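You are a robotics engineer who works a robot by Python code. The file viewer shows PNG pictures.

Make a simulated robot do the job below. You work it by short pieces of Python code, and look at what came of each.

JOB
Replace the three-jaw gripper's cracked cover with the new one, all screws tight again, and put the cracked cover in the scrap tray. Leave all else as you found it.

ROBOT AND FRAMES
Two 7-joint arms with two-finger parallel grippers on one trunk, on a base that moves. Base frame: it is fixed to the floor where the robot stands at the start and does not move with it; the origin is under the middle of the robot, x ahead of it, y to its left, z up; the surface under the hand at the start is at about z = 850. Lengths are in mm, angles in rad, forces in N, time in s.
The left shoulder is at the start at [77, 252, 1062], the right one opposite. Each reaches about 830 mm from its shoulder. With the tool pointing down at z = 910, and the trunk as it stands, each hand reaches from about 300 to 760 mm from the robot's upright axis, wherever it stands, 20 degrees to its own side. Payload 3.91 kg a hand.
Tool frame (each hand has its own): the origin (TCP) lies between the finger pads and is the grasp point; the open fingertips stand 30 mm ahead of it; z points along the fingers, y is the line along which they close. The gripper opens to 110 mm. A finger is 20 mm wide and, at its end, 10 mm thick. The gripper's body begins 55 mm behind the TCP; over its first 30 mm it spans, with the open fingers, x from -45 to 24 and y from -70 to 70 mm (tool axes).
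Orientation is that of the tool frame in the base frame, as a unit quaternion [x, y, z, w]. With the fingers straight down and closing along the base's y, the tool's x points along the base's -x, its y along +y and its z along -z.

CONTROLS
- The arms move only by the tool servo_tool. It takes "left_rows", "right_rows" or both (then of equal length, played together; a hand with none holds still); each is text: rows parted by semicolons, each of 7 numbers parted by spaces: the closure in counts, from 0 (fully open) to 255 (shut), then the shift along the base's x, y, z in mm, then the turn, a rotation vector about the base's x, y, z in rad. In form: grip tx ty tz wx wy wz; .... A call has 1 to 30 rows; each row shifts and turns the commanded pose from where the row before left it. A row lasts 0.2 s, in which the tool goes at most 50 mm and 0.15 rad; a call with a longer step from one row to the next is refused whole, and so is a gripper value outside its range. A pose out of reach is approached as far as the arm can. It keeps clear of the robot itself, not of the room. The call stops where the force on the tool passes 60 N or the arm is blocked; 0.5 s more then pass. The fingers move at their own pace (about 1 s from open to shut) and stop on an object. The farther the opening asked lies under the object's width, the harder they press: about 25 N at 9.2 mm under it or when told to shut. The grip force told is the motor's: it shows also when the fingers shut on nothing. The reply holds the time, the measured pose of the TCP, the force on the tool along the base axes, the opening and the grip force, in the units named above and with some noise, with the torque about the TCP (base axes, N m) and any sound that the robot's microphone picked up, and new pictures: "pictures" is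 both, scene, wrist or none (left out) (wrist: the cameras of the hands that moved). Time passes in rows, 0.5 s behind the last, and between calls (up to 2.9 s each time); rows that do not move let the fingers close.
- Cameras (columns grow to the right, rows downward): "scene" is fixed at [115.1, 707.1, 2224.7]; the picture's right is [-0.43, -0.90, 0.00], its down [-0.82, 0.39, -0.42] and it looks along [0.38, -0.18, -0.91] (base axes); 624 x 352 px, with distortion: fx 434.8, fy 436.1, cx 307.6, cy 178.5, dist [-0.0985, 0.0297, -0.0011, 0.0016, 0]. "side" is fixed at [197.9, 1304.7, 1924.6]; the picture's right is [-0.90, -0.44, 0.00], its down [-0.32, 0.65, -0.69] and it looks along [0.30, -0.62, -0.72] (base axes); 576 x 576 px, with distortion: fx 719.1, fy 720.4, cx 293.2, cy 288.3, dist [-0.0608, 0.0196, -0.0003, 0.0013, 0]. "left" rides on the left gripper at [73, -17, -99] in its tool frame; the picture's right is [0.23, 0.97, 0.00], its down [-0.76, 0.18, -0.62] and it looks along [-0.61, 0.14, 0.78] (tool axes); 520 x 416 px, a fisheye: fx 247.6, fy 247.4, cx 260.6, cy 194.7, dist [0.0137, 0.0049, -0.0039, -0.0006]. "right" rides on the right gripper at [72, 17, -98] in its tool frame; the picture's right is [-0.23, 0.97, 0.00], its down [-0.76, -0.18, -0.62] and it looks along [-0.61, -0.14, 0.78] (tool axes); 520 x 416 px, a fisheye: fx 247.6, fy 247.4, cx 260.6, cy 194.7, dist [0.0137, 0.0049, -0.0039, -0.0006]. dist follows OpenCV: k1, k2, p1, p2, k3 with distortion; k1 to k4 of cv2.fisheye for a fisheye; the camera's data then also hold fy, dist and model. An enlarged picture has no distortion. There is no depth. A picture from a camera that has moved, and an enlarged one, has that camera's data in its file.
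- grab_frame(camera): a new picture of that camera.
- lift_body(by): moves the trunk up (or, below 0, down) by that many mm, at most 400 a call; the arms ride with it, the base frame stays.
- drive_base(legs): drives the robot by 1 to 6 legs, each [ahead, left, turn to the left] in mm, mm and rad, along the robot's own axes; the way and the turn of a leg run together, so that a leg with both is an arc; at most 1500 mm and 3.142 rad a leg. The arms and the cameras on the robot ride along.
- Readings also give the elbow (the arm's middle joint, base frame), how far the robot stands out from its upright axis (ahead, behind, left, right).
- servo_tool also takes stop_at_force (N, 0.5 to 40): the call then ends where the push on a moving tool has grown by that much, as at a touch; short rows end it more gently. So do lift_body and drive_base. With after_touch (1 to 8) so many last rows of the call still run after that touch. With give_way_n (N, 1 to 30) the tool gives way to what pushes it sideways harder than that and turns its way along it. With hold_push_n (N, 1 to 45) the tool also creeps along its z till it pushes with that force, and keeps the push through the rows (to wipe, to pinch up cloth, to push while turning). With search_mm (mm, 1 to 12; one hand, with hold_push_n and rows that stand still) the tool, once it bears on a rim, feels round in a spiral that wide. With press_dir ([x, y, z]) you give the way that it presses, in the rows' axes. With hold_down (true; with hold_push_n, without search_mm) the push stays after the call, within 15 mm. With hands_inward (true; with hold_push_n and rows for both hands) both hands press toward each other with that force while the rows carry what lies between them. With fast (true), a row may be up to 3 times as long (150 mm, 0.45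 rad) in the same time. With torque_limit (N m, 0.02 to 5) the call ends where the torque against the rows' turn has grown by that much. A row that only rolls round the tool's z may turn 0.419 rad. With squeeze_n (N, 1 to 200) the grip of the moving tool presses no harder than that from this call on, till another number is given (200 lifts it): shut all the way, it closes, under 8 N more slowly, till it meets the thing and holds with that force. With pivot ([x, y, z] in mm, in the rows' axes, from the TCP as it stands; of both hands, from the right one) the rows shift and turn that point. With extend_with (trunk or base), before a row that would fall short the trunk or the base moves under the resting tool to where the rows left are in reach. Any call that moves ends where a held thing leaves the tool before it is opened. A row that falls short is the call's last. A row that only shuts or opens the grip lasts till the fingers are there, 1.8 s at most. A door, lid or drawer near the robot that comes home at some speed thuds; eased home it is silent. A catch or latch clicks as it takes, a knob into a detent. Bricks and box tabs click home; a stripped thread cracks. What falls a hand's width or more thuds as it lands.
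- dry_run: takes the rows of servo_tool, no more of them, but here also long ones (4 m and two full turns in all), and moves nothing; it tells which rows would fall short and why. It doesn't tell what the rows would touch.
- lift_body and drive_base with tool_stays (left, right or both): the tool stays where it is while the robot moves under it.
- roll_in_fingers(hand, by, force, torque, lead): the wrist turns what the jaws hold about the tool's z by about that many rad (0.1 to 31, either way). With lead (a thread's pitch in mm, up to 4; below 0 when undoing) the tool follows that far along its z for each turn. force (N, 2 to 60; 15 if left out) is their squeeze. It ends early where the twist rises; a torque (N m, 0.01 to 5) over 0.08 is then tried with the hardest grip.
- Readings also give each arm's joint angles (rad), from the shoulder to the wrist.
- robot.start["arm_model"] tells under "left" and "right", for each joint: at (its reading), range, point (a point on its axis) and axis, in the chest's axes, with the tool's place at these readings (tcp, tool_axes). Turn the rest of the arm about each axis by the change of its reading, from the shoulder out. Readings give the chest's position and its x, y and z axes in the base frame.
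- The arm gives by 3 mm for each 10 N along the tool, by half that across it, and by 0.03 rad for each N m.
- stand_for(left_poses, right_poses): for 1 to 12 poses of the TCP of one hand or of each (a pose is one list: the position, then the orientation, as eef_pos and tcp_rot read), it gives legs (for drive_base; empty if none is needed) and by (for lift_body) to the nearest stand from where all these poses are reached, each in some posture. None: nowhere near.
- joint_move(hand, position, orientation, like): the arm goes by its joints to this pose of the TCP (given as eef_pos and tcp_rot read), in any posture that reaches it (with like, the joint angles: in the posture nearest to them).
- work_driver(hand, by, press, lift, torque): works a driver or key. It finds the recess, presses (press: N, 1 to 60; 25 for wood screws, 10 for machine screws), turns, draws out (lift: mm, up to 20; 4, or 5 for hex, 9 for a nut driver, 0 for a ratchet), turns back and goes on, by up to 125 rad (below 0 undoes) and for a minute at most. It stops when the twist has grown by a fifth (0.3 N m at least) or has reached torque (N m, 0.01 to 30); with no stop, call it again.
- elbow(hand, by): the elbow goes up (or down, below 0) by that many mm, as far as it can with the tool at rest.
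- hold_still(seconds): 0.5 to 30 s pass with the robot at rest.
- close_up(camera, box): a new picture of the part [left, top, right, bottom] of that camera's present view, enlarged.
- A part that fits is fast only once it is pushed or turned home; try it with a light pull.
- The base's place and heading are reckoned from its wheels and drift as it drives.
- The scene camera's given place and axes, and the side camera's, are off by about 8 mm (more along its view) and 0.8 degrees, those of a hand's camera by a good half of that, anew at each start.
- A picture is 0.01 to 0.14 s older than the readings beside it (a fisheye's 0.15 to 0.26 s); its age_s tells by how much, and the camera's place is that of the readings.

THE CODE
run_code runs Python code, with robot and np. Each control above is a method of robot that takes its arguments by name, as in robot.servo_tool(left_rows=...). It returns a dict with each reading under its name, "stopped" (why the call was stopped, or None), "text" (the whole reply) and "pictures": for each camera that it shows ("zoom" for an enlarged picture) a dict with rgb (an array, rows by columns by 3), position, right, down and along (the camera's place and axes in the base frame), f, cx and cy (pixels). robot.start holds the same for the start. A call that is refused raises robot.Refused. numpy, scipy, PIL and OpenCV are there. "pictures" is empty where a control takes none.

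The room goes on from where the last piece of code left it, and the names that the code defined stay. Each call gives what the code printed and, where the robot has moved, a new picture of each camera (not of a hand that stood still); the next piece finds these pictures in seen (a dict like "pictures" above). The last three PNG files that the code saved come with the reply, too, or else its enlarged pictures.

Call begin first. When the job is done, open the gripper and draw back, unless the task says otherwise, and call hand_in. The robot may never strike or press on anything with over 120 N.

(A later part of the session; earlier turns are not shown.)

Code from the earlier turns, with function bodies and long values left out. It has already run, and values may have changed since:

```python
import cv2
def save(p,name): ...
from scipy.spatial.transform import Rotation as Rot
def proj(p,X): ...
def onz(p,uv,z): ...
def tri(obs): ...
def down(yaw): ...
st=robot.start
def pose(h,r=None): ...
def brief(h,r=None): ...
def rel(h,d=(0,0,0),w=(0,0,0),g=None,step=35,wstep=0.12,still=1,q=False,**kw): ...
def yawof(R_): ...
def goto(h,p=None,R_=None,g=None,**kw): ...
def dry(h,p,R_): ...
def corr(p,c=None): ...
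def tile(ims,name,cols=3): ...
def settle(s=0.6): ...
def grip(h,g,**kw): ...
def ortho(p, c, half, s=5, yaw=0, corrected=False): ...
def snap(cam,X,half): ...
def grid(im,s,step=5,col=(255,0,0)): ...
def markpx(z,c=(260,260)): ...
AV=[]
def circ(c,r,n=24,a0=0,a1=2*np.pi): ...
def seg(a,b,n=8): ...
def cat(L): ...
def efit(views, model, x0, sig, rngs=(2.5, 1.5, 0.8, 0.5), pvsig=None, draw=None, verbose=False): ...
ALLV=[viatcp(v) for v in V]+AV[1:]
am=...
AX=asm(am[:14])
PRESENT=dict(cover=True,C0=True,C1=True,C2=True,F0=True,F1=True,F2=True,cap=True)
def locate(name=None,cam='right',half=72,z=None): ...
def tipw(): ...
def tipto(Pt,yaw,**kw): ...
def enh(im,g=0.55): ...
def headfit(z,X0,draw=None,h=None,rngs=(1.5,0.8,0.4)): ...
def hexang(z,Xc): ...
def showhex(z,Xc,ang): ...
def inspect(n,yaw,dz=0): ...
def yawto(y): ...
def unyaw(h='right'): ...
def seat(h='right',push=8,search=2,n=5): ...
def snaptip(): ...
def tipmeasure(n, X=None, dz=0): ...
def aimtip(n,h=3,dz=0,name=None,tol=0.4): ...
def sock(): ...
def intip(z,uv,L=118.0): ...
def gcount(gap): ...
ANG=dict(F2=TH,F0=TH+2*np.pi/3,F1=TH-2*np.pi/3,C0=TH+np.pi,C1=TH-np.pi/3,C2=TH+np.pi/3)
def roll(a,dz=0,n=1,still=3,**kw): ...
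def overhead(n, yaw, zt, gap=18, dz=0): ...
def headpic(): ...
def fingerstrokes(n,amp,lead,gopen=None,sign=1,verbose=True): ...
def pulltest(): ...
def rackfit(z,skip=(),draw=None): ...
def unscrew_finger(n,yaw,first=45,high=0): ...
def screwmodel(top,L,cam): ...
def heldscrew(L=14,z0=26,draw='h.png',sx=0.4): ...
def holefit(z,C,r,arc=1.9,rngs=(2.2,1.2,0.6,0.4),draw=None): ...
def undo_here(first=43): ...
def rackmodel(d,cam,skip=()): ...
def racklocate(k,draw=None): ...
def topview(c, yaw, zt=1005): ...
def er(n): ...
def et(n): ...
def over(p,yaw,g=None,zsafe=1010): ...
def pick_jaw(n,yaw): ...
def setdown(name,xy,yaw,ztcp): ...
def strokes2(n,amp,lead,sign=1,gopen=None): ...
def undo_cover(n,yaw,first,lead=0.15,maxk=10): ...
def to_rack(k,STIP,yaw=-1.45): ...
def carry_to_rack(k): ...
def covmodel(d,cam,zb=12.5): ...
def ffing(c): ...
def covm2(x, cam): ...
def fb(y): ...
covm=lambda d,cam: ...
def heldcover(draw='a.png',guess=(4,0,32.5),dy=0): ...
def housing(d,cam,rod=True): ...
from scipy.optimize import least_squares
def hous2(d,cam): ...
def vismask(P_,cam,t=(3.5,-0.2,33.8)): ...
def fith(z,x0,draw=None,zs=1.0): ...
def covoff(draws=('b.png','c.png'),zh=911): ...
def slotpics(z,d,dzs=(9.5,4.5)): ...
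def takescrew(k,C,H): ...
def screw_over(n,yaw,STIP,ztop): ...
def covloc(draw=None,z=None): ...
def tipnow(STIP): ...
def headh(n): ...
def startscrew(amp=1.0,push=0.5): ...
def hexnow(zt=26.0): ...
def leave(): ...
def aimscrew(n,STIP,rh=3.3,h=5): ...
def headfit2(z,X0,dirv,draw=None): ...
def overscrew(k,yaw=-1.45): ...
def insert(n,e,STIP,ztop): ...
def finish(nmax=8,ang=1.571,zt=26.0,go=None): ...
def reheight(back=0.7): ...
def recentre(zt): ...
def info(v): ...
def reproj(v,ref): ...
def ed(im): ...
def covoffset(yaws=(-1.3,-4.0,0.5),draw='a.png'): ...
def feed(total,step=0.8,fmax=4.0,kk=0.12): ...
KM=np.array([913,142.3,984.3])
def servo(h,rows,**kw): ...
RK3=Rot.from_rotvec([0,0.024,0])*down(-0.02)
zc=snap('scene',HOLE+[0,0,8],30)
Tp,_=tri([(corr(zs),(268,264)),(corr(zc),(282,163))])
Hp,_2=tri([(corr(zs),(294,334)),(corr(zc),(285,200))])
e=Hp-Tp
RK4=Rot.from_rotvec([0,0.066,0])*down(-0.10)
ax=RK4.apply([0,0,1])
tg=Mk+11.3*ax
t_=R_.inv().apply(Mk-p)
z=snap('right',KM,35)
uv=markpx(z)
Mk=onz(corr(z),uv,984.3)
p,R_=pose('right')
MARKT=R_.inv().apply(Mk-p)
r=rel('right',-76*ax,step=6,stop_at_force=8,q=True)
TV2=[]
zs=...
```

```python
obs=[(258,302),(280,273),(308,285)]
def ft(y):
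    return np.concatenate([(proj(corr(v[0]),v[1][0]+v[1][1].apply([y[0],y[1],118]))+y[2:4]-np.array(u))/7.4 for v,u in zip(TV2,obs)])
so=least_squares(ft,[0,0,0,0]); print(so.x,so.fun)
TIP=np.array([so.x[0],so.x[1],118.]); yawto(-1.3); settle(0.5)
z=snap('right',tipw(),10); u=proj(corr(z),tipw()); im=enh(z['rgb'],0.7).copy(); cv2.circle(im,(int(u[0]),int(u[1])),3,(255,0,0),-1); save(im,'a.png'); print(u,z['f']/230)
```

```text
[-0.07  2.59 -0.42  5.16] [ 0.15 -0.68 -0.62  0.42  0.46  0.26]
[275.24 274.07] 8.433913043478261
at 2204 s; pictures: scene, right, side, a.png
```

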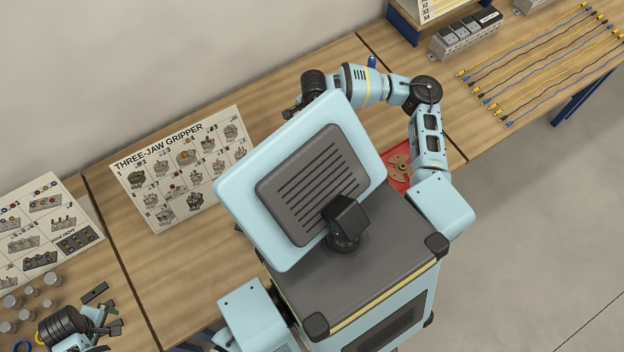

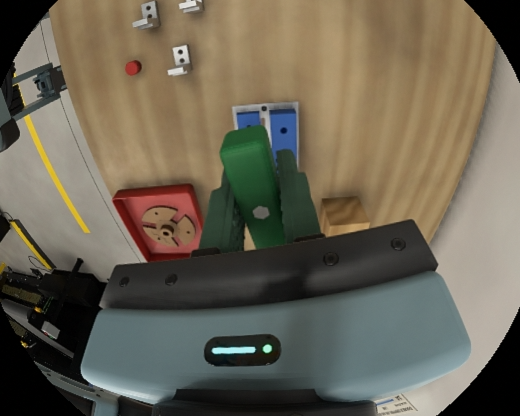

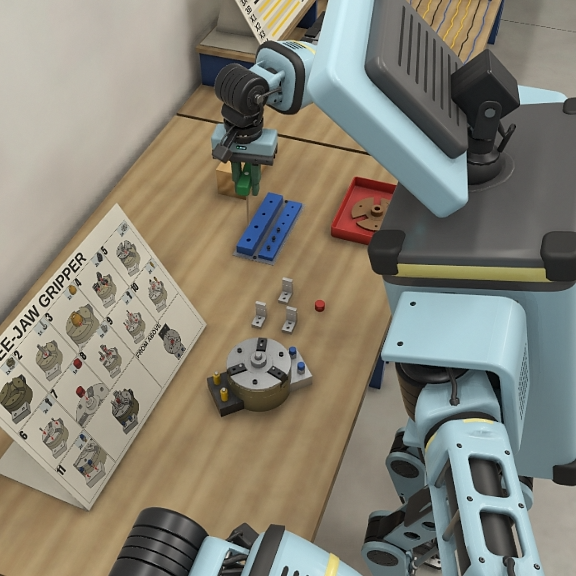

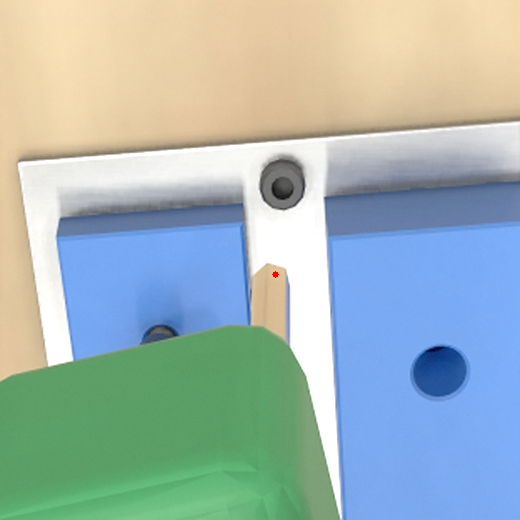

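```python
TIP=intip(z,(271,281),118.0); print(TIP)
OFF={}
def keyseat(n,yaw):
    if tipw()[2]<975: rel('right',[0,0,980-tipw()[2]],q=True)
    pt=np.r_[AX[n][:2],985]; R_=down(yaw); rel('right',pt-R_.apply(TIP)-pose('right')[0],[0,0,yaw-unyaw()],q=True,wstep=0.15); tipto(pt,yaw,q=True)
    tipto(AX[n]+[0,0,12],yaw,q=True,step=15); settle(0.5)
    X=aimtip(n,h=3); z0=tipw()[2]; h0=X[n][2]
    r=seat('right',10,1.5); print('tip below head top by %.1f'%(h0-tipw()[2])); return X
a,im=inspect('C2',-1.07); X=keyseat('C2',a-np.pi/3)
tile([im,sock(),enh(snap('side',AX['C2'],14)['rgb'],0.8)],'a.png')
```

```text
[ -0.76   1.92 118.  ]
locate [-0.62 -0.16  0.93] dth 0.0102 [(124, 176, 0.07)]
C2 head off [-0.   -0.06  0.  ] hex deg 0.9 0.22685830203443422
locate [-0.4   1.3   0.87] dth 0.0188 [(75, 176, 0.14)]
  err [-2.72  0.95 -7.72]
locate [-0.58 -0.42 -1.27] dth 0.0112 [(92, 176, 0.07)]
  err [ 0.81 -1.43 -0.96]
locate [-0.77  0.94 -0.18] dth 0.0177 [(63, 176, 0.16)]
  err [-0.55  1.22 -0.47]
locate [-1.    0.9  -0.04] dth 0.0178 [(66, 176, 0.16)]
  err [-0.57  1.17 -0.33]
right t 2232.8 p [ 579.1  681.8 1040.3] yaw -1.027 z 0.008 0.002 F [-0.1, 1.6, 7.1] T [0.17, -0.09, 0.04] gap 21.3 25.3 stop None
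   > right joints allow a turn about the tool's z of: [3.316, -2.618]
   > the right tool went since the first touch: [-0.5, -0.6, 0.0]
tip below head top by -0.6
at 2233 s; pictures: scene, right, side, a.png
```

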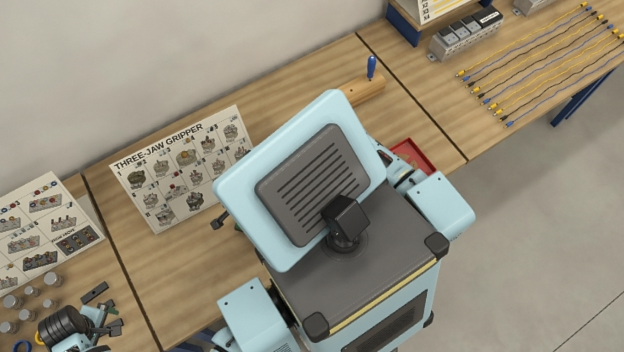

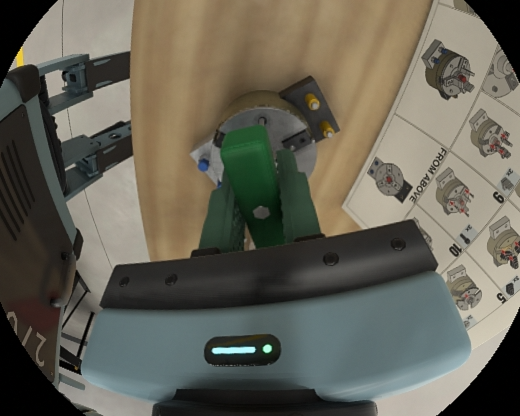

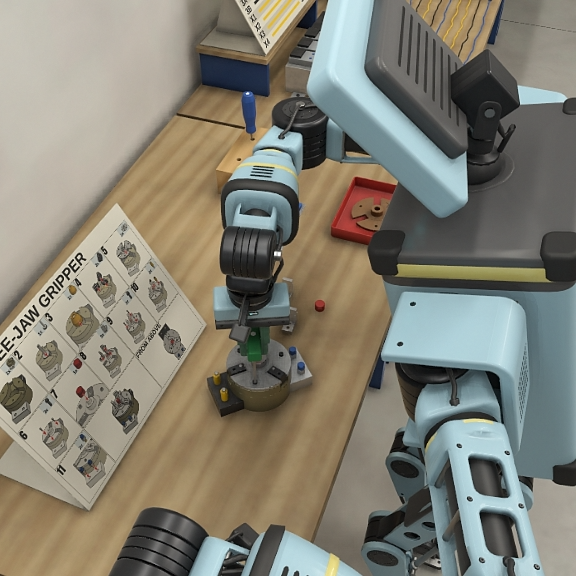

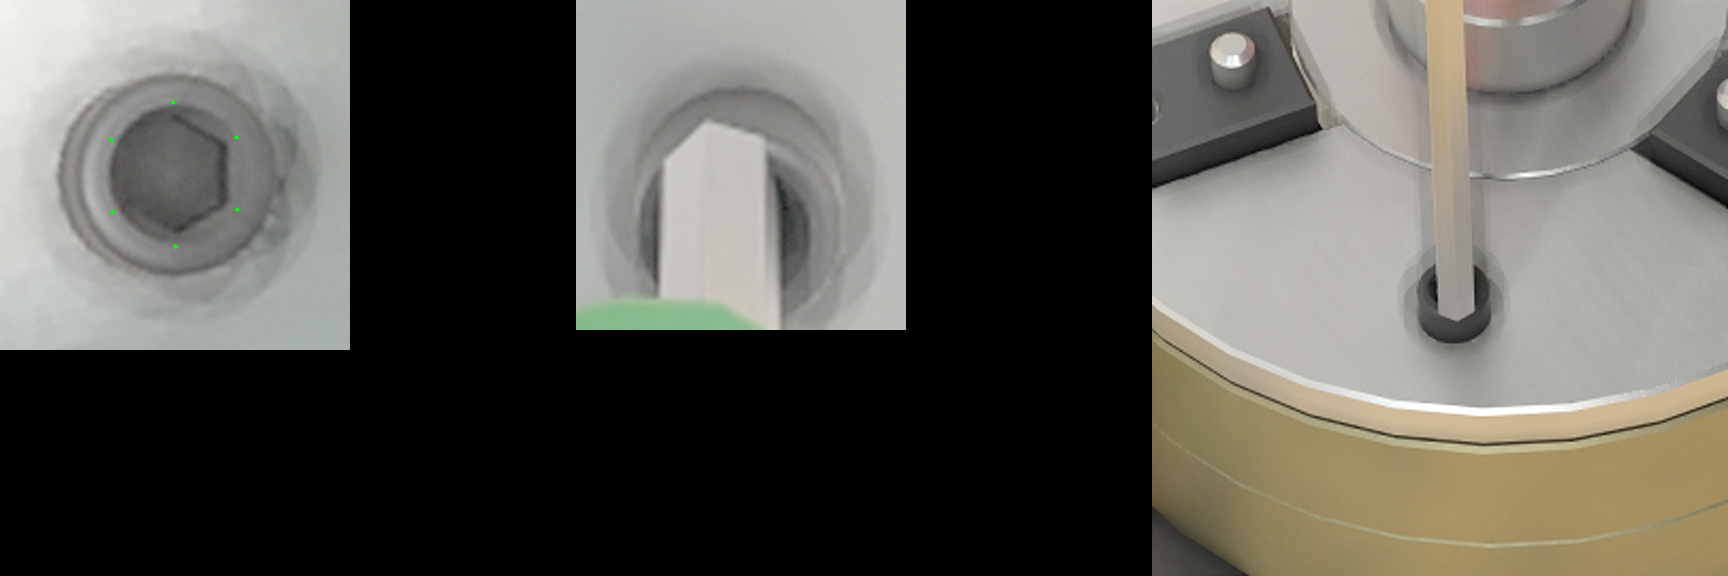

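```python
def headnear(z,X0,draw=None):
    def m(d,cam):
        c=np.array(X0)+[d[0],d[1],0]; dd=c[:2]-cam[:2]; b=np.arctan2(dd[1],dd[0])
        return cat([circ(c-[0,0,am[17]],am[16]+0.05,20,b+np.pi-1.45,b+np.pi+1.45),circ(c,am[16],5,b+0.95,b+1.5),circ(c,am[16],5,b-1.5,b-0.95)])
    best=None; R_=pose('right')[1]
    for sx in (-2,-1,0,1,2):
        for sy in (-1,1):
            d=efit([z],m,R_.apply([sx,sy,0])[:2],[2,2],rngs=(1.2,0.7,0.35))
            if best is None or efit.info[0][0]>best[0]: best=(efit.info[0][0],d)
    d=efit([z],m,best[1],[2,2],rngs=(0.35,),draw=draw); return np.array(X0)+[d[0],d[1],0]
def aimhead(h,tol=0.3):
    # tip is h above the head top
    for i in range(3):
        t=tipw(); z=snap('right',t-[0,0,h],10); H=headnear(z,t-[0,0,h],'b.png'); e=H-t; print('  aim',e,efit.info)
        if np.hypot(*e[:2])<tol: break
        rel('right',[e[0],e[1],0],q=True,still=3,step=2)
rel('right',[0,0,2.3+3],q=True,still=3,step=2); print(st['right_wrist_force'],tipw()); aimhead(3)
tile([sock(),enh(snap('side',AX['C2'],14)['rgb'],0.8)],'a.png')
```

```text
[-0.7, 0.2, -0.4] [581.51 678.87 923.71]
  aim [ 0.72 -2.08 -3.  ] [(28, 30, 0.03)]
  aim [-0.43  1.11 -3.  ] [(27, 30, 0.03)]
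  aim [ 0.55 -1.88 -3.  ] [(28, 30, 0.05)]
at 2237 s; pictures: scene, right, side, b.png, a.png
```

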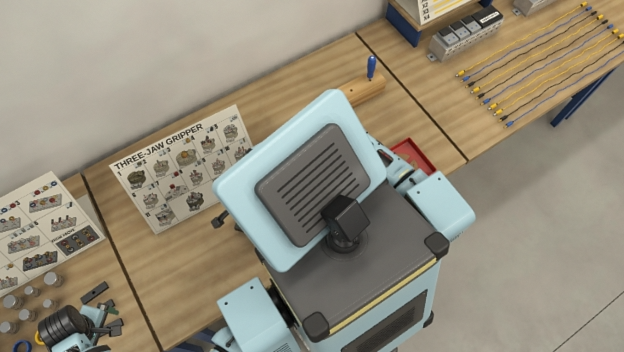

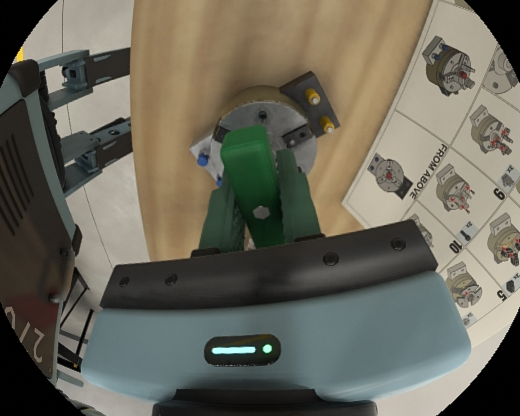

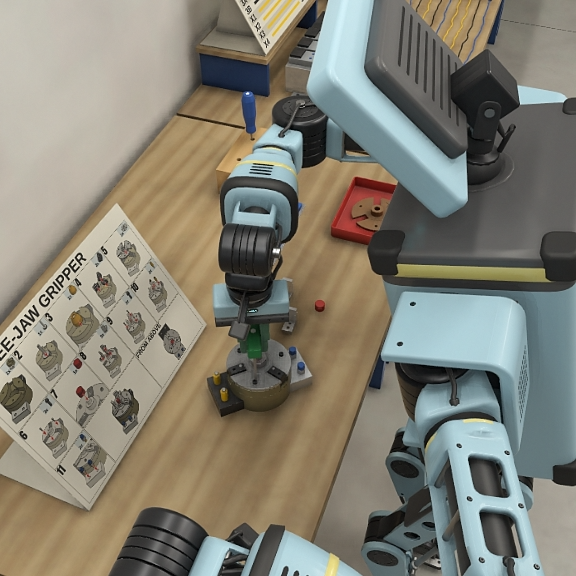

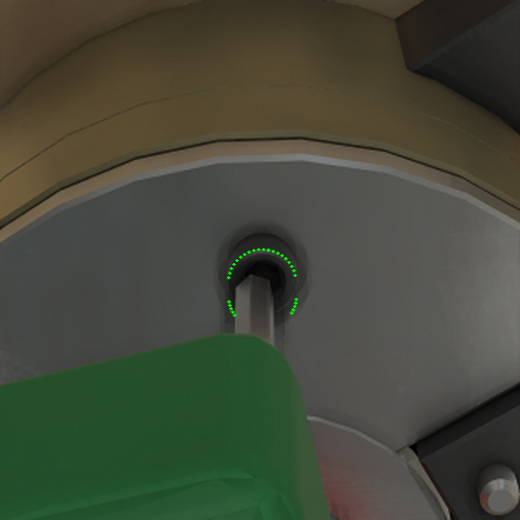

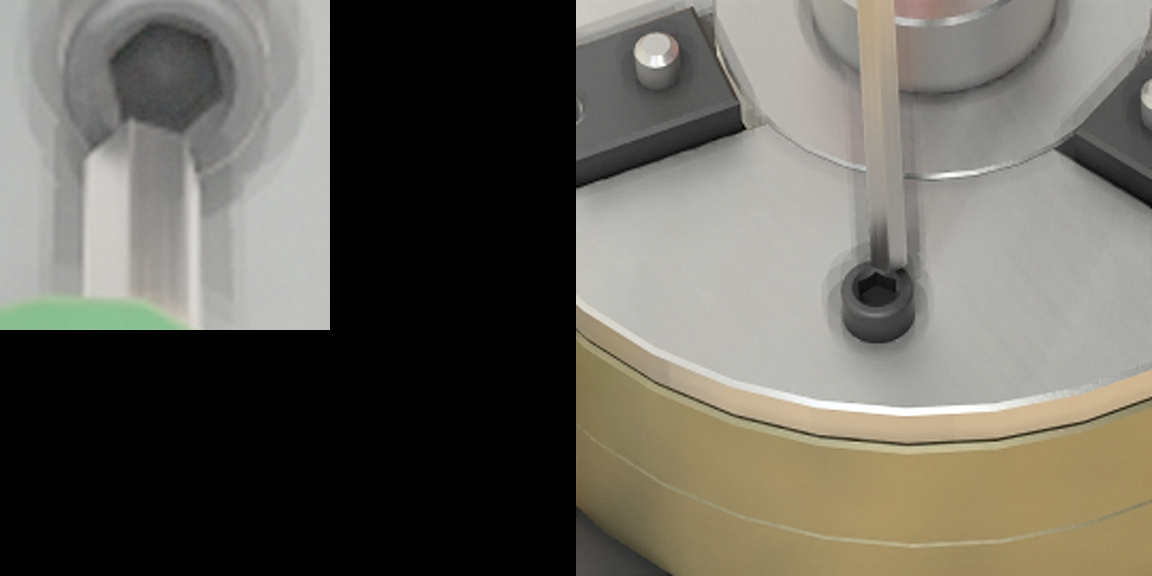

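```python
def sockblob(h,draw='b.png'):
    t=tipw(); z=snap('right',t-[0,0,h],10); S_=20; im=ortho(z,t-[0,0,h],9,S_); g=cv2.GaussianBlur(np.log(im.astype(np.float32).mean(2)+5),(0,0),2)
    n=int(2*3.9*S_)|1; yy,xx=np.mgrid[:n,:n]-(n-1)/2; r=np.hypot(xx,yy)/S_
    K=(r<2.0)/(r<2.0).sum()-((r>2.7)&(r<3.8))/((r>2.7)&(r<3.8)).sum()
    resp=cv2.filter2D(g,-1,K.astype(np.float32)); j=np.unravel_index(resp.argmin(),resp.shape); c=(im.shape[0]-1)/2
    e=np.array([-(j[0]-c)/S_,-(j[1]-c)/S_,-h]); o=enh(im,0.5).copy(); cv2.circle(o,(int(j[1]),int(j[0])),int(2.3*S_),(0,255,0),1); sockblob.im=o; print('  socket',e,'%.2f'%resp.min()); return e
e=sockblob(1.5); i0=sockblob.im
rel('right',[e[0],e[1],0.5],q=True,still=3,step=2); i1=sock(); z0=tipw()[2]
r=seat('right',10,2.5); print('sank',z0-tipw()[2])
tile([i0,i1,sock(),enh(snap('side',AX['C2'],14)['rgb'],0.8)],'a.png',4)
```

```text
socket [-0.97  2.98 -1.5 ] -1.03
right t 2255.2 p [ 580.7  680.  1038.5] yaw -1.038 z -0.007 0.004 F [-2.5, 3.6, 7.7] T [0.31, 0.31, 0.01] gap 21.3 24.6 stop None
   > right joints allow a turn about the tool's z of: [3.316, -2.618]
   > the right tool went since the first touch: [1.6, 0.2, -0.3]
sank 4.120025799900532
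at 2255 s; pictures: scene, right, side
```

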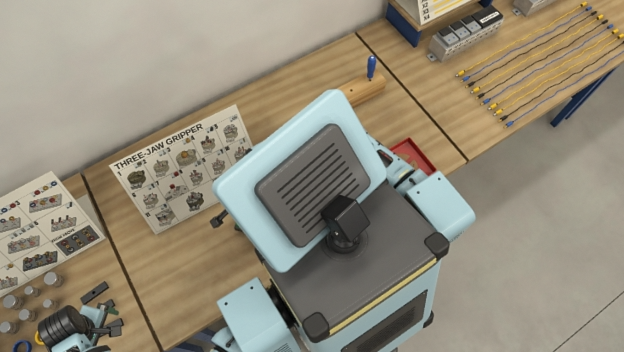

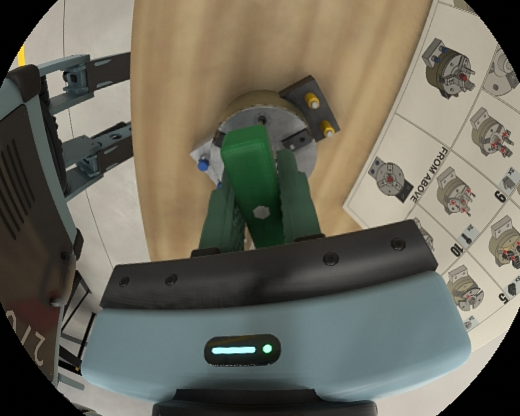

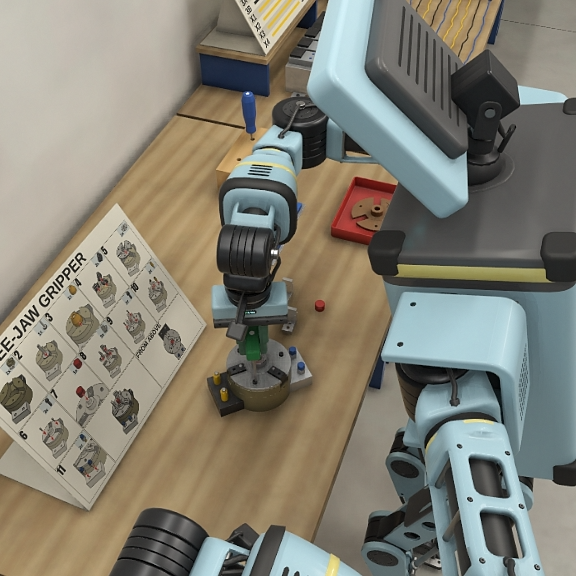

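```python
tile([i0,i1,sock(),enh(snap('side',AX['C2'],14)['rgb'],0.8)[100:450,120:470]],'a.png',4)
```

```text
at 2255 s; pictures: a.png
```

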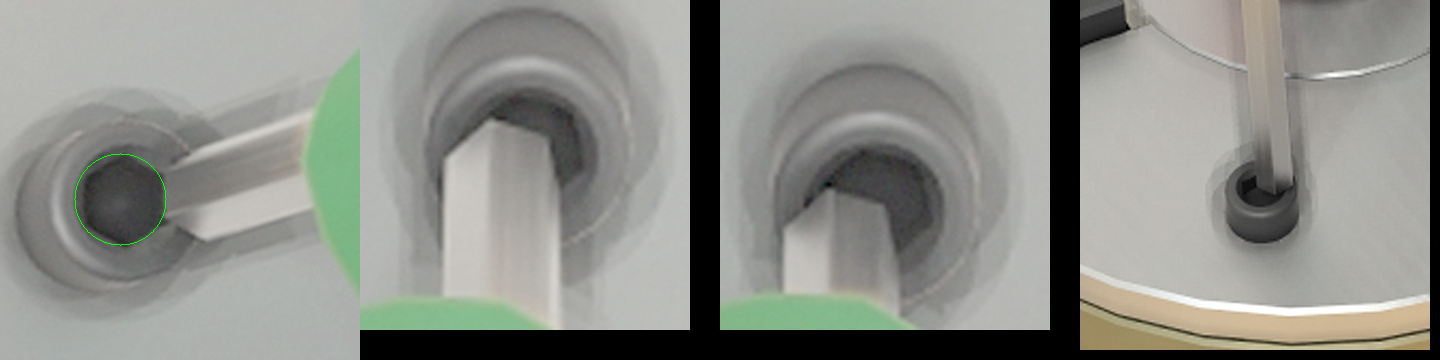

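```python
def fittip(z,draw=None):
    p,R_=z['tcp']
    def m(d,cam):
        c=np.array([d[0],d[1],TIP[2]]); K=[c+2.28*np.array([np.cos(a),np.sin(a),0]) for a in np.radians([120,60,0,-60])]
        up=np.array([0,0,-7.]); L=[seg(K[1],K[2],6),seg(K[2],K[3],6),seg(K[0],K[0]+up,10),seg(K[3],K[3]+up,10)]; P_,T_=cat(L)
        return p+R_.apply(P_),R_.apply(T_)
    best=None
    for sx in(-0.8,0,0.8):
        for sy in(-0.8,0,0.8):
            d=efit([z],m,TIP[:2]+[sx,sy],[2,2],rngs=(0.8,0.4))
            if best is None or efit.info[0][0]>best[0]: best=(efit.info[0][0],d)
    d=efit([z],m,best[1],[2,2],rngs=(0.3,),draw=draw); return np.r_[d,TIP[2]]
def tortho(z,h,half=10,S_=20):
    p,R_=z['tcp']; return ortho(z,p+R_.apply(TIP)-[0,0,h],half,S_,yaw=yawof(R_)+np.pi)   # up = tool +x (toward the camera), left = tool -y
def blob(im,S_=20):
    g=cv2.GaussianBlur(np.log(im.astype(np.float32).mean(2)+5),(0,0),2); n=int(2*3.9*S_)|1; yy,xx=np.mgrid[:n,:n]-(n-1)/2; r=np.hypot(xx,yy)/S_
    K=(r<2.0)/(r<2.0).sum()-((r>2.7)&(r<3.8))/((r>2.7)&(r<3.8)).sum(); resp=cv2.filter2D(g,-1,K.astype(np.float32)); j=np.unravel_index(resp.argmin(),resp.shape); return j[1],j[0]
def px2tool(u,v,n=400,S_=20): return np.array([-(v-(n-1)/2)/S_,(u-(n-1)/2)/S_])
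rel('right',[0,0,2.4+2.0],q=True,still=3,step=2); R_=pose('right')[1]; rel('right',R_.apply([-3,0,0]),q=True,still=4)
z=snap('right',tipw(),10); TIP=fittip(z,'b.png'); print(TIP,efit.info); im=tortho(z,2); u,v=blob(im); print(px2tool(u,v)); o=enh(im,0.5).copy(); cv2.circle(o,(int(u),int(v)),46,(0,255,0),1); save(o,'a.png')
```

```text
[ -2.06   1.4  118.  ] [(22, 32, 0.04)]
[ 7.12 -0.23]
at 2258 s; pictures: scene, right, side, b.png, a.png
```

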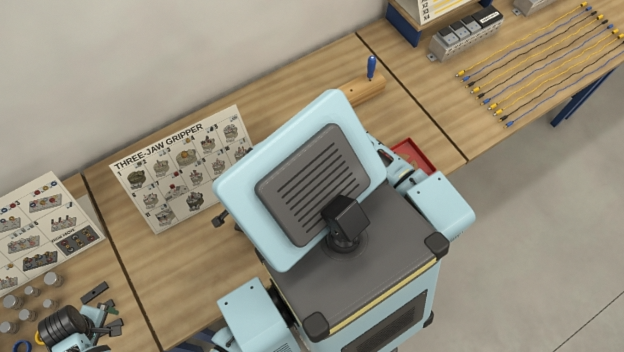

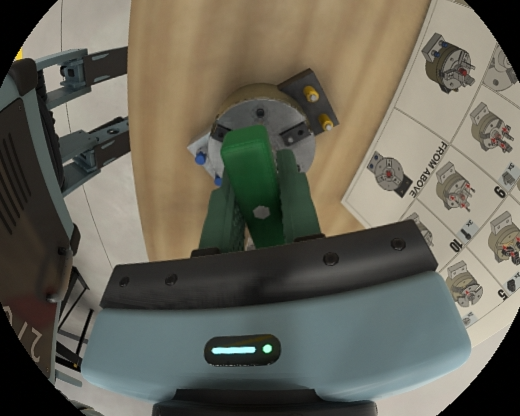

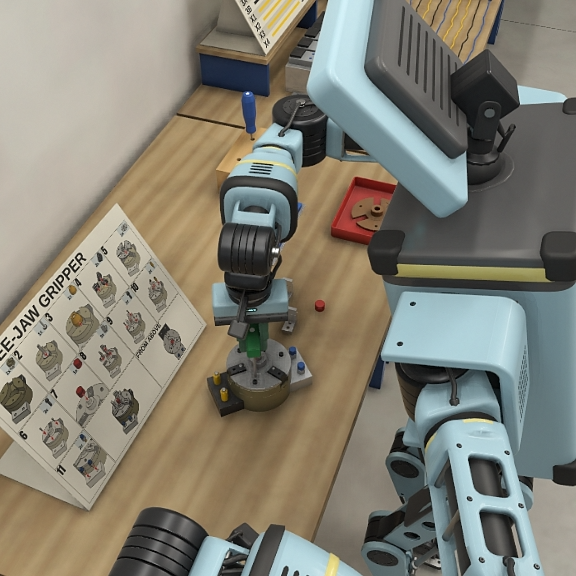

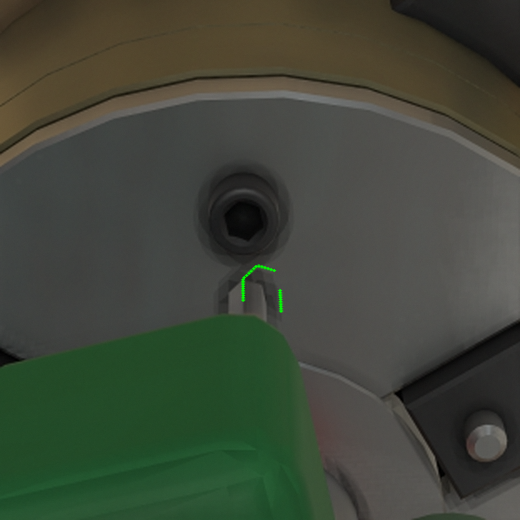

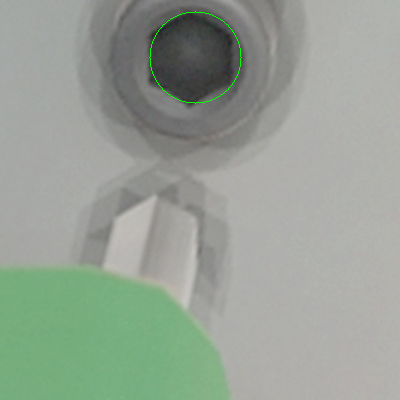

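```python
TIP=np.array([-3.45,-0.6,118.])
def keypic(h=0):
    z=snap('right',tipw(),10); o=enh(tortho(z,h,7,25),0.5).copy(); c=(o.shape[0]-1)/2
    for a in range(6):
        cv2.circle(o,(int(c+25*(2.28*np.sin(a*np.pi/3)-0.08*h)),int(c-25*(2.28*np.cos(a*np.pi/3)-0.34*h))),2,(255,0,0),-1)
    return grid(o,25,1,col=(0,0,255))
def keydown(maxd=8,step=0.4,f=2.5):
    log=[]; went=0
    while went<maxd:
        rel('right',[0,0,-step],still=2,q=True); went+=step; F=st['right_wrist_force']; log.append('%.1f:%.0f,%.0f,%.1f'%(went,*F))
        if F[2]>f: break
    print(log); return went
R_=pose('right')[1]; rel('right',R_.apply([8.3,1.6,0]),q=True,still=4,step=3); i0=keypic(2)
w=keydown(); i1=keypic(0); tile([i0,i1,enh(snap('side',AX['C2'],14)['rgb'],0.8)[100:450,120:470]],'a.png')
```

```text
['0.4:-1,0,-0.3', '0.8:0,0,-1.4', '1.2:0,-0,-1.5', '1.6:0,1,0.9', '2.0:1,-0,-0.1', '2.4:0,-0,0.3', '2.8:0,-0,-1.4', '3.2:-0,0,-0.6', '3.6:-0,-1,-0.5', '4.0:0,1,-0.6', '4.4:-0,-1,1.3', '4.8:0,-0,2.6']
at 2268 s; pictures: scene, right, side, a.png
```

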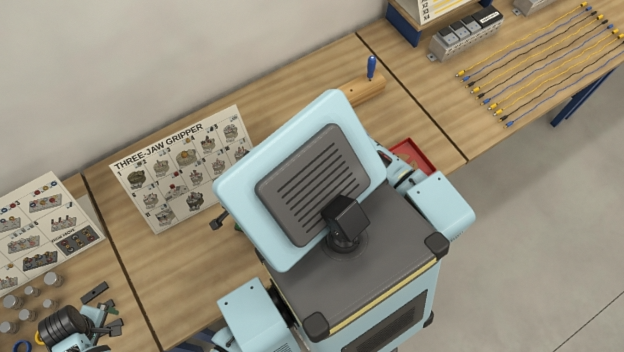

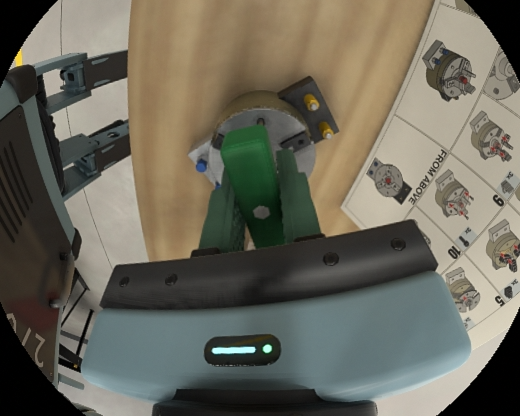

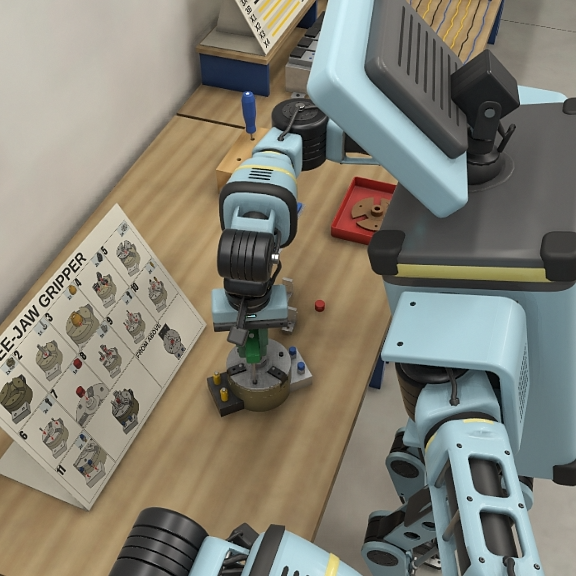

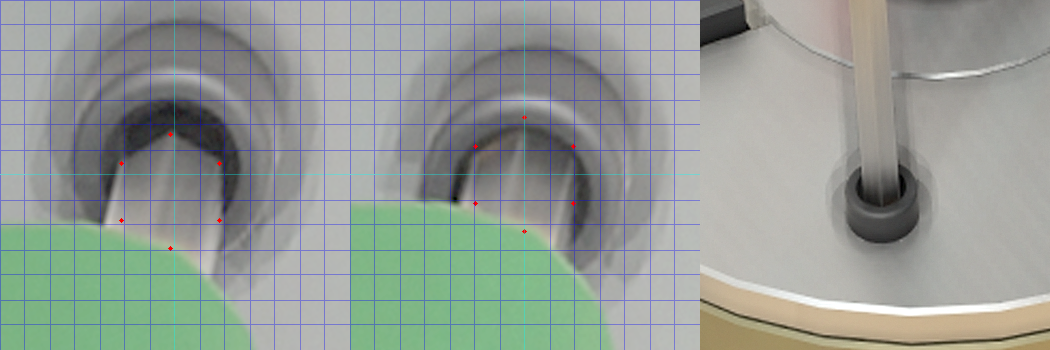

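```python
def kturn(a,n=1,still=3,**kw):
    p,R_=pose('right'); pv=R_.apply(TIP)
    r=servo('right',[[255,0,0,0,0,0,a/n]]*n+[[255,0,0,0,0,0,0]]*still,pivot=[float(v) for v in pv],**kw)
    F=np.array(r['right_wrist_force']); return r['right_ft_torque'][2],F
rel('right',[0,0,-2.4],step=0.6,still=3,q=True); print(st['right_wrist_force'],st['right_ft_torque']); i0=keypic(0); log=[]
for i in range(12):
    T,F=kturn(-0.08); log.append('%.2f: T %.2f F %.0f,%.0f,%.0f'%(0.08*(i+1),T,*F))
    if T>0.6 or np.hypot(*F[:2])>8: break
print('\n'.join(log)); brief('right'); i1=keypic(0); tile([i0,i1,enh(snap('side',AX['C2'],14)['rgb'],0.8)[100:450,120:470]],'a.png')
```

```text
[-0.1, 0.4, 8.1] [-0.05, -0.02, 0.0]
0.08: T 0.03 F 1,-0,7
0.16: T 0.02 F 0,-1,7
0.24: T 0.00 F 1,-0,7
0.32: T 0.04 F -1,-0,8
0.40: T -0.04 F -1,-1,6
0.48: T 0.02 F -1,-0,7
0.56: T -0.04 F 0,0,8
0.64: T 0.00 F -0,-1,6
0.72: T -0.04 F -1,-0,7
0.80: T 0.02 F 0,0,7
0.88: T 0.01 F -1,0,7
0.96: T 0.00 F 0,0,7
right t 2279.8 p [ 584.8  683.2 1035.2] yaw -1.979 z -0.007 -0.004 F [0.1, 0.3, 6.7] T [-0.01, 0.07, 0.0] gap 21.3 24.9 stop None
   > right joints allow a turn about the tool's z of: [2.269, -3.665]
at 2280 s; pictures: scene, right, side, a.png
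```

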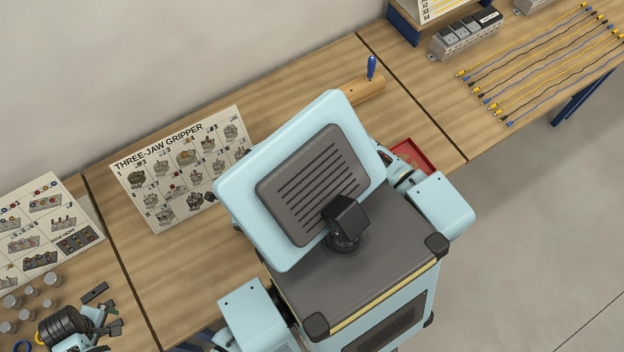

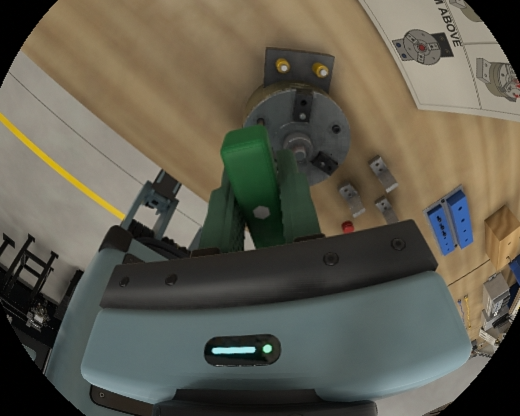

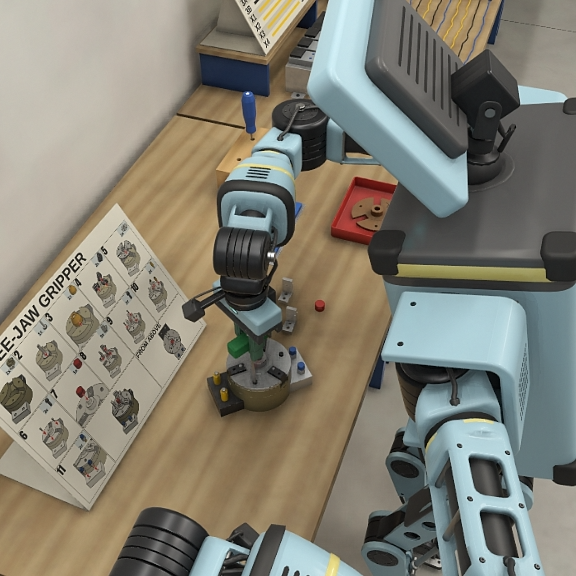

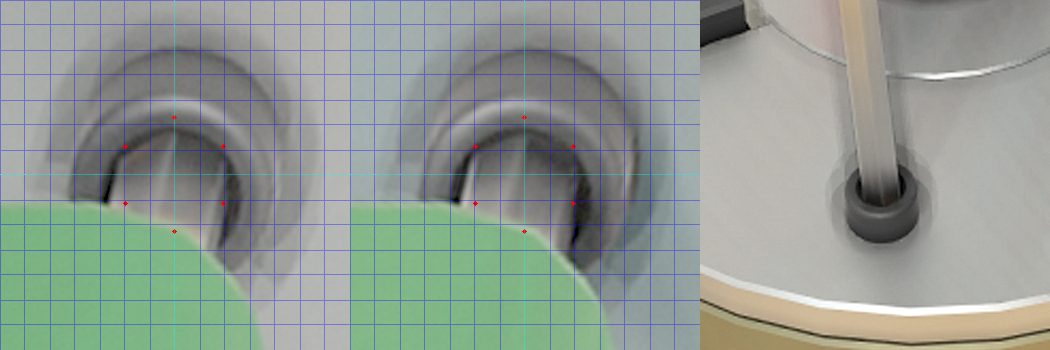

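```python
def keyhex(h=4.0):
    # key lifted h above head top and 6 mm beyond: read the socket's hex angle
    z=snap('right',tipw()-[0,0,h],12); im=tortho(z,h,10); u,v=blob(im); t=px2tool(u,v); p,R_=z['tcp']; c=p+R_.apply(TIP+[t[0],t[1],0])-[0,0,h]
    H=headfit(z,c,rngs=(0.6,0.35)); a,s=hexang(z,H); keyhex.im=showhex(z,H,a); keyhex.e=H-tipw(); print('hex %.1f %.2f'%(np.degrees(a),s),'e',keyhex.e,efit.info); return a
def keyout():
    rel('right',[0,0,max(0,st['right_wrist_force'][2])*0.3+2.3+3],step=1.5,q=True,still=2); rel('right',pose('right')[1].apply([-5.5,0,0]),q=True,still=4)
keyout(); a=keyhex(3); tile([keyhex.im,keypic(3)],'a.png')
```

```text
hex -1.3 0.42 e [ 1.46  5.14 -3.03] [(31, 32, 0.09)]
at 2282 s; pictures: scene, right, side, a.png
```

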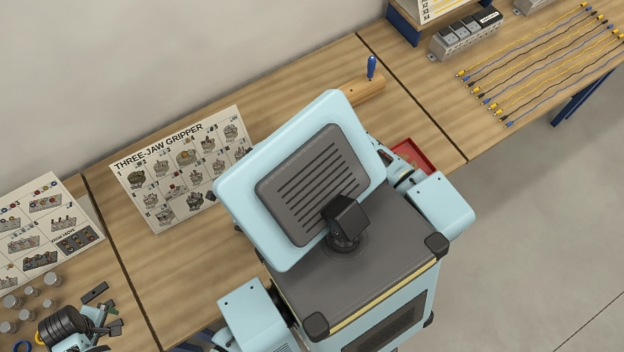

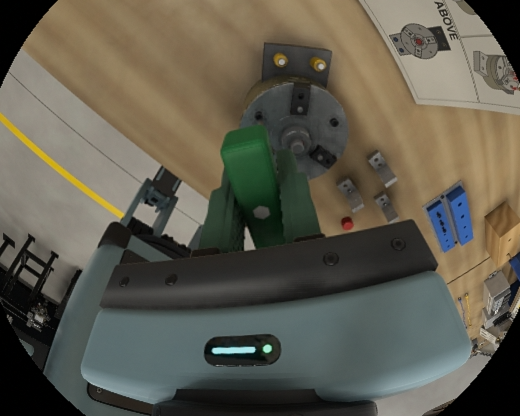

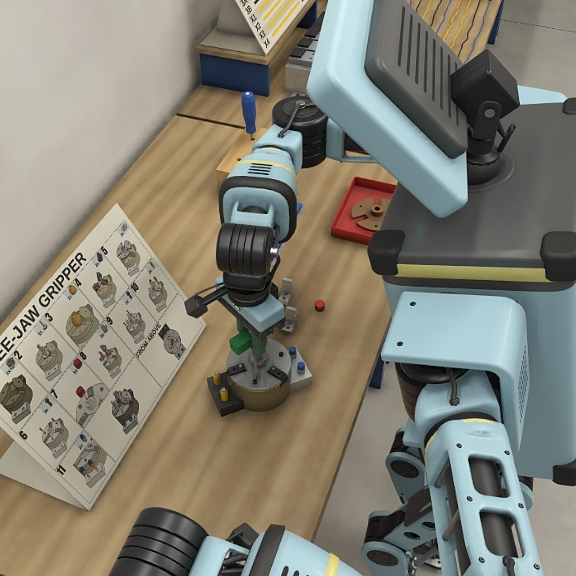

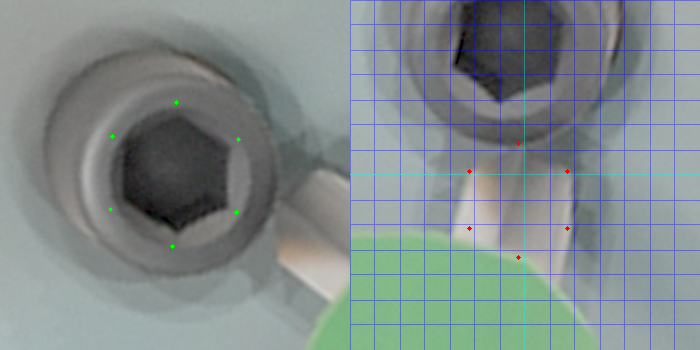

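```python
print(len(ALLV),len(AV),type(ALLV[0]), [ (k,type(globals()[k])) for k in ('H0','HT','TH','A0','BARE','BARE2','BARE3','COVZ','CAPZ')])
for k in ('H0','HT','TH','A0'):
    print(k,globals()[k] if not isinstance(globals()[k],dict) else list(globals()[k].keys()))
sv=dict(PRESENT); 
for k in PRESENT: PRESENT[k]=True
res={n:[] for n in ANG}; ims={}
for v in ALLV:
    if not isinstance(v,dict) or v['cam']!='right': continue
    X=locate(z=v)
    for n in ANG:
        c=corr(v); u=proj(c,X[n]); 
        if not(20<u[0]<500 and 20<u[1]<500): continue
        H=headfit(v,X[n]); 
        if efit.info[0][0]<20: continue
        a,s=hexang(v,H); res[n].append((round(float(np.degrees(a))),round(float(s),2)))
        if n not in ims or s>ims[n][0]: ims[n]=(s,showhex(v,H,a))
PRESENT.update(sv); print(res); tile([ims[n][1] for n in ims],'a.png'); print(list(ims))
```

```text
10 3 <class 'dict'> [('H0', <class 'numpy.ndarray'>), ('HT', <class 'numpy.ndarray'>), ('TH', <class 'numpy.float64'>), ('A0', <class 'numpy.ndarray'>), ('BARE', <class 'dict'>), ('BARE2', <class 'dict'>), ('BARE3', <class 'dict'>), ('COVZ', <class 'numpy.ndarray'>), ('CAPZ', <class 'numpy.ndarray'>)]
H0 [551.22 648.87 936.46]
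HT [909.75 141.1  919.2 ]
TH 0.854565048315479
A0 [590. 638. 930.]
locate [ 0.77 -0.4   0.3 ] dth -0.0004 [(198, 248, 0.07)]
locate [ 0.39  0.72 -0.25] dth -0.0007 [(199, 248, 0.08)]
locate [-0.58 -0.96 -0.16] dth 0.0003 [(207, 248, 0.09)]
locate [0.13 0.89 0.38] dth 0.0009 [(178, 248, 0.08)]
locate [-0.49 -0.46  0.55] dth -0.0015 [(174, 248, 0.08)]
locate [ 0.78  0.29 -1.34] dth 0.0005 [(184, 248, 0.07)]
locate [ 0.11 -0.15  1.1 ] dth -0.0025 [(193, 248, 0.08)]
locate [-0.62  1.9  -0.52] dth -0.0000 [(188, 248, 0.09)]
locate [-1.13  0.24 -0.76] dth 0.0048 [(189, 248, 0.09)]
locate [-0.91  0.18  0.17] dth -0.0011 [(209, 248, 0.1)]
{'F2': [(21, 0.28), (20, 0.17), (18, 0.23), (19, 0.4), (18, 0.3), (18, 0.23), (21, 0.22), (-10, 0.05), (20, 0.15)], 'F0': [(20, 0.27), (21, 0.2), (20, 0.09), (19, 0.27), (18, 0.32), (24, 0.26), (18, 0.25), (2, 0.04), (-11, 0.29)], 'F1': [(17, 0.28), (17, 0.27), (17, 0.24), (15, 0.25), (17, 0.28), (20, 0.24), (18, 0.16), (22, 0.17)], 'C0': [(-11, 0.26), (-11, 0.21), (-13, 0.18), (-9, 0.25), (-13, 0.29), (-11, 0.25), (-10, 0.24), (-13, 0.14), (19, 0.12)], 'C1': [(-14, 0.28), (-10, 0.28), (-10, 0.24), (-10, 0.27), (-11, 0.16), (-13, 0.31), (-17, 0.17), (-10, 0.08), (-13, 0.18)], 'C2': [(-10, 0.33), (-13, 0.25), (-10, 0.26), (-12, 0.28), (-11, 0.27), (-13, 0.28), (-11, 0.15), (22, 0.19), (25, 0.05)]}
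['F2', 'F0', 'F1', 'C0', 'C1', 'C2']
at 2282 s; pictures: a.png
```

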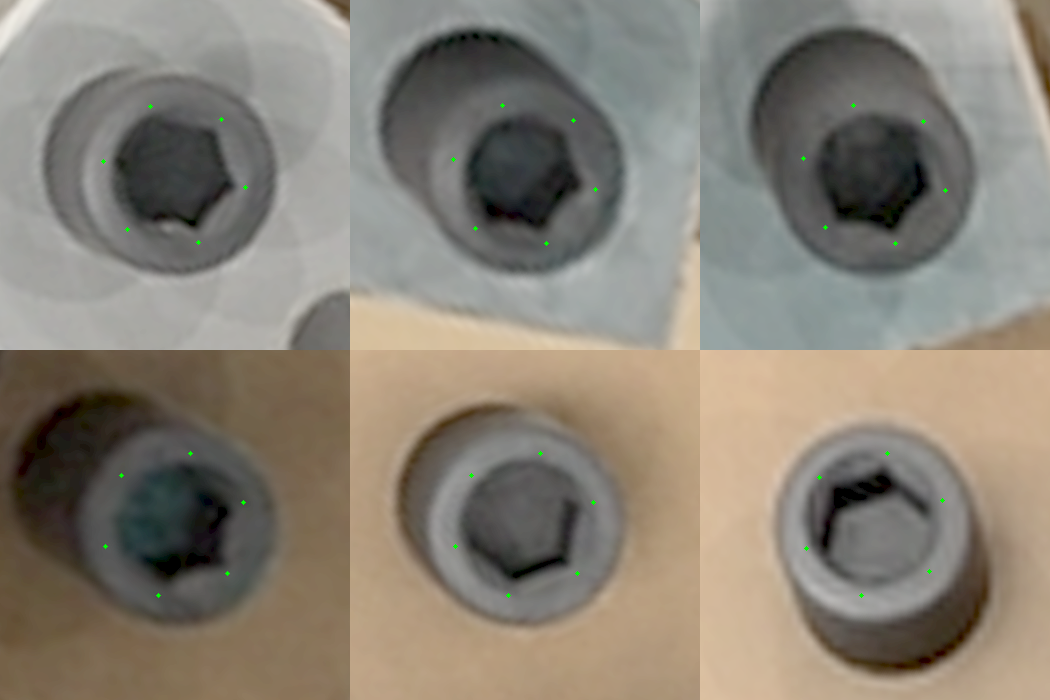

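```python
def cu_(cam,box):
    r=robot.close_up(camera=cam,box=[int(b) for b in box]); return r['pictures']['zoom']
z1=cu_('side',[0,330,170,500]); z2=cu_('side',[50,205,210,365]); z3=cu_('scene',[105,100,255,240])
tile([z1,z2],'a.png'); save(z3,'b.png')
```

```text
at 2282 s; pictures: a.png, b.png
```

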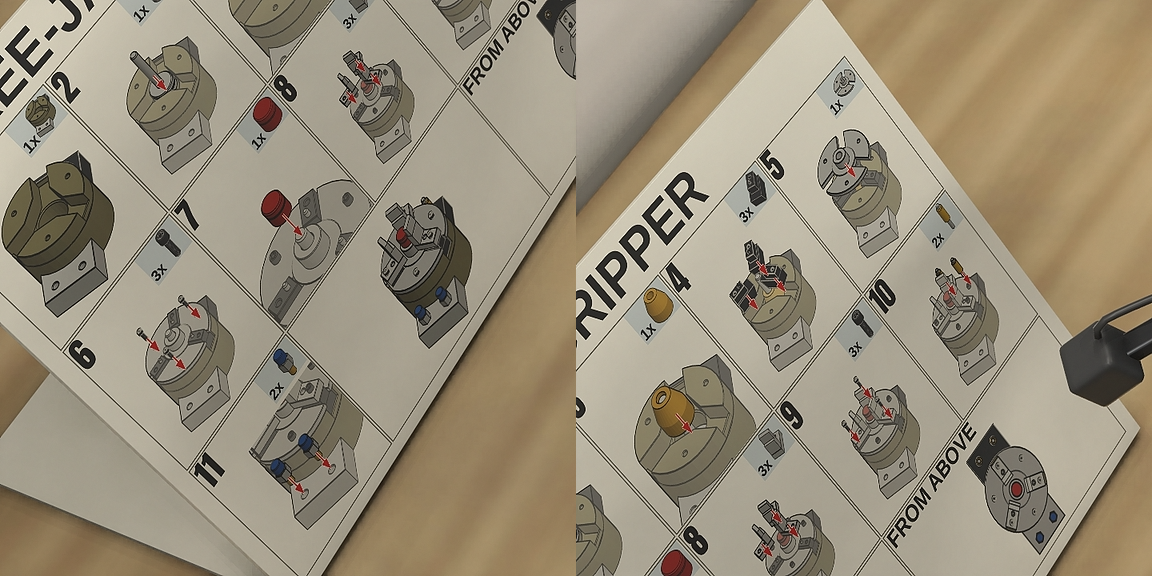

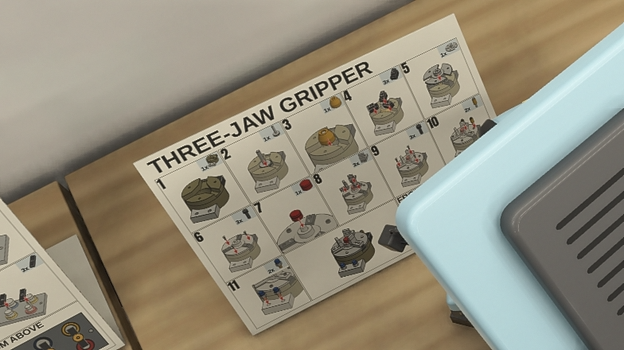

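```python
zb=snap('side',[922,57,925],8); zg=snap('side',tipw()+[0,0,6],8); zb2=snap('scene',[922,57,925],10); zb3=snap('scene',[926,57,1041],12)
for v,X_ in ((zb,[922,57,925]),(zg,tipw())): print(v['f']/np.dot(np.array(X_)-corr(v)['position'],corr(v)['along']))
tile([enh(zb['rgb'],0.8),enh(zg['rgb'],0.8)],'a.png'); tile([enh(zb2['rgb'],0.8),zb3],'b.png')
```

```text
6.470269715827651
8.998279798349088
at 2282 s; pictures: a.png, b.png
```

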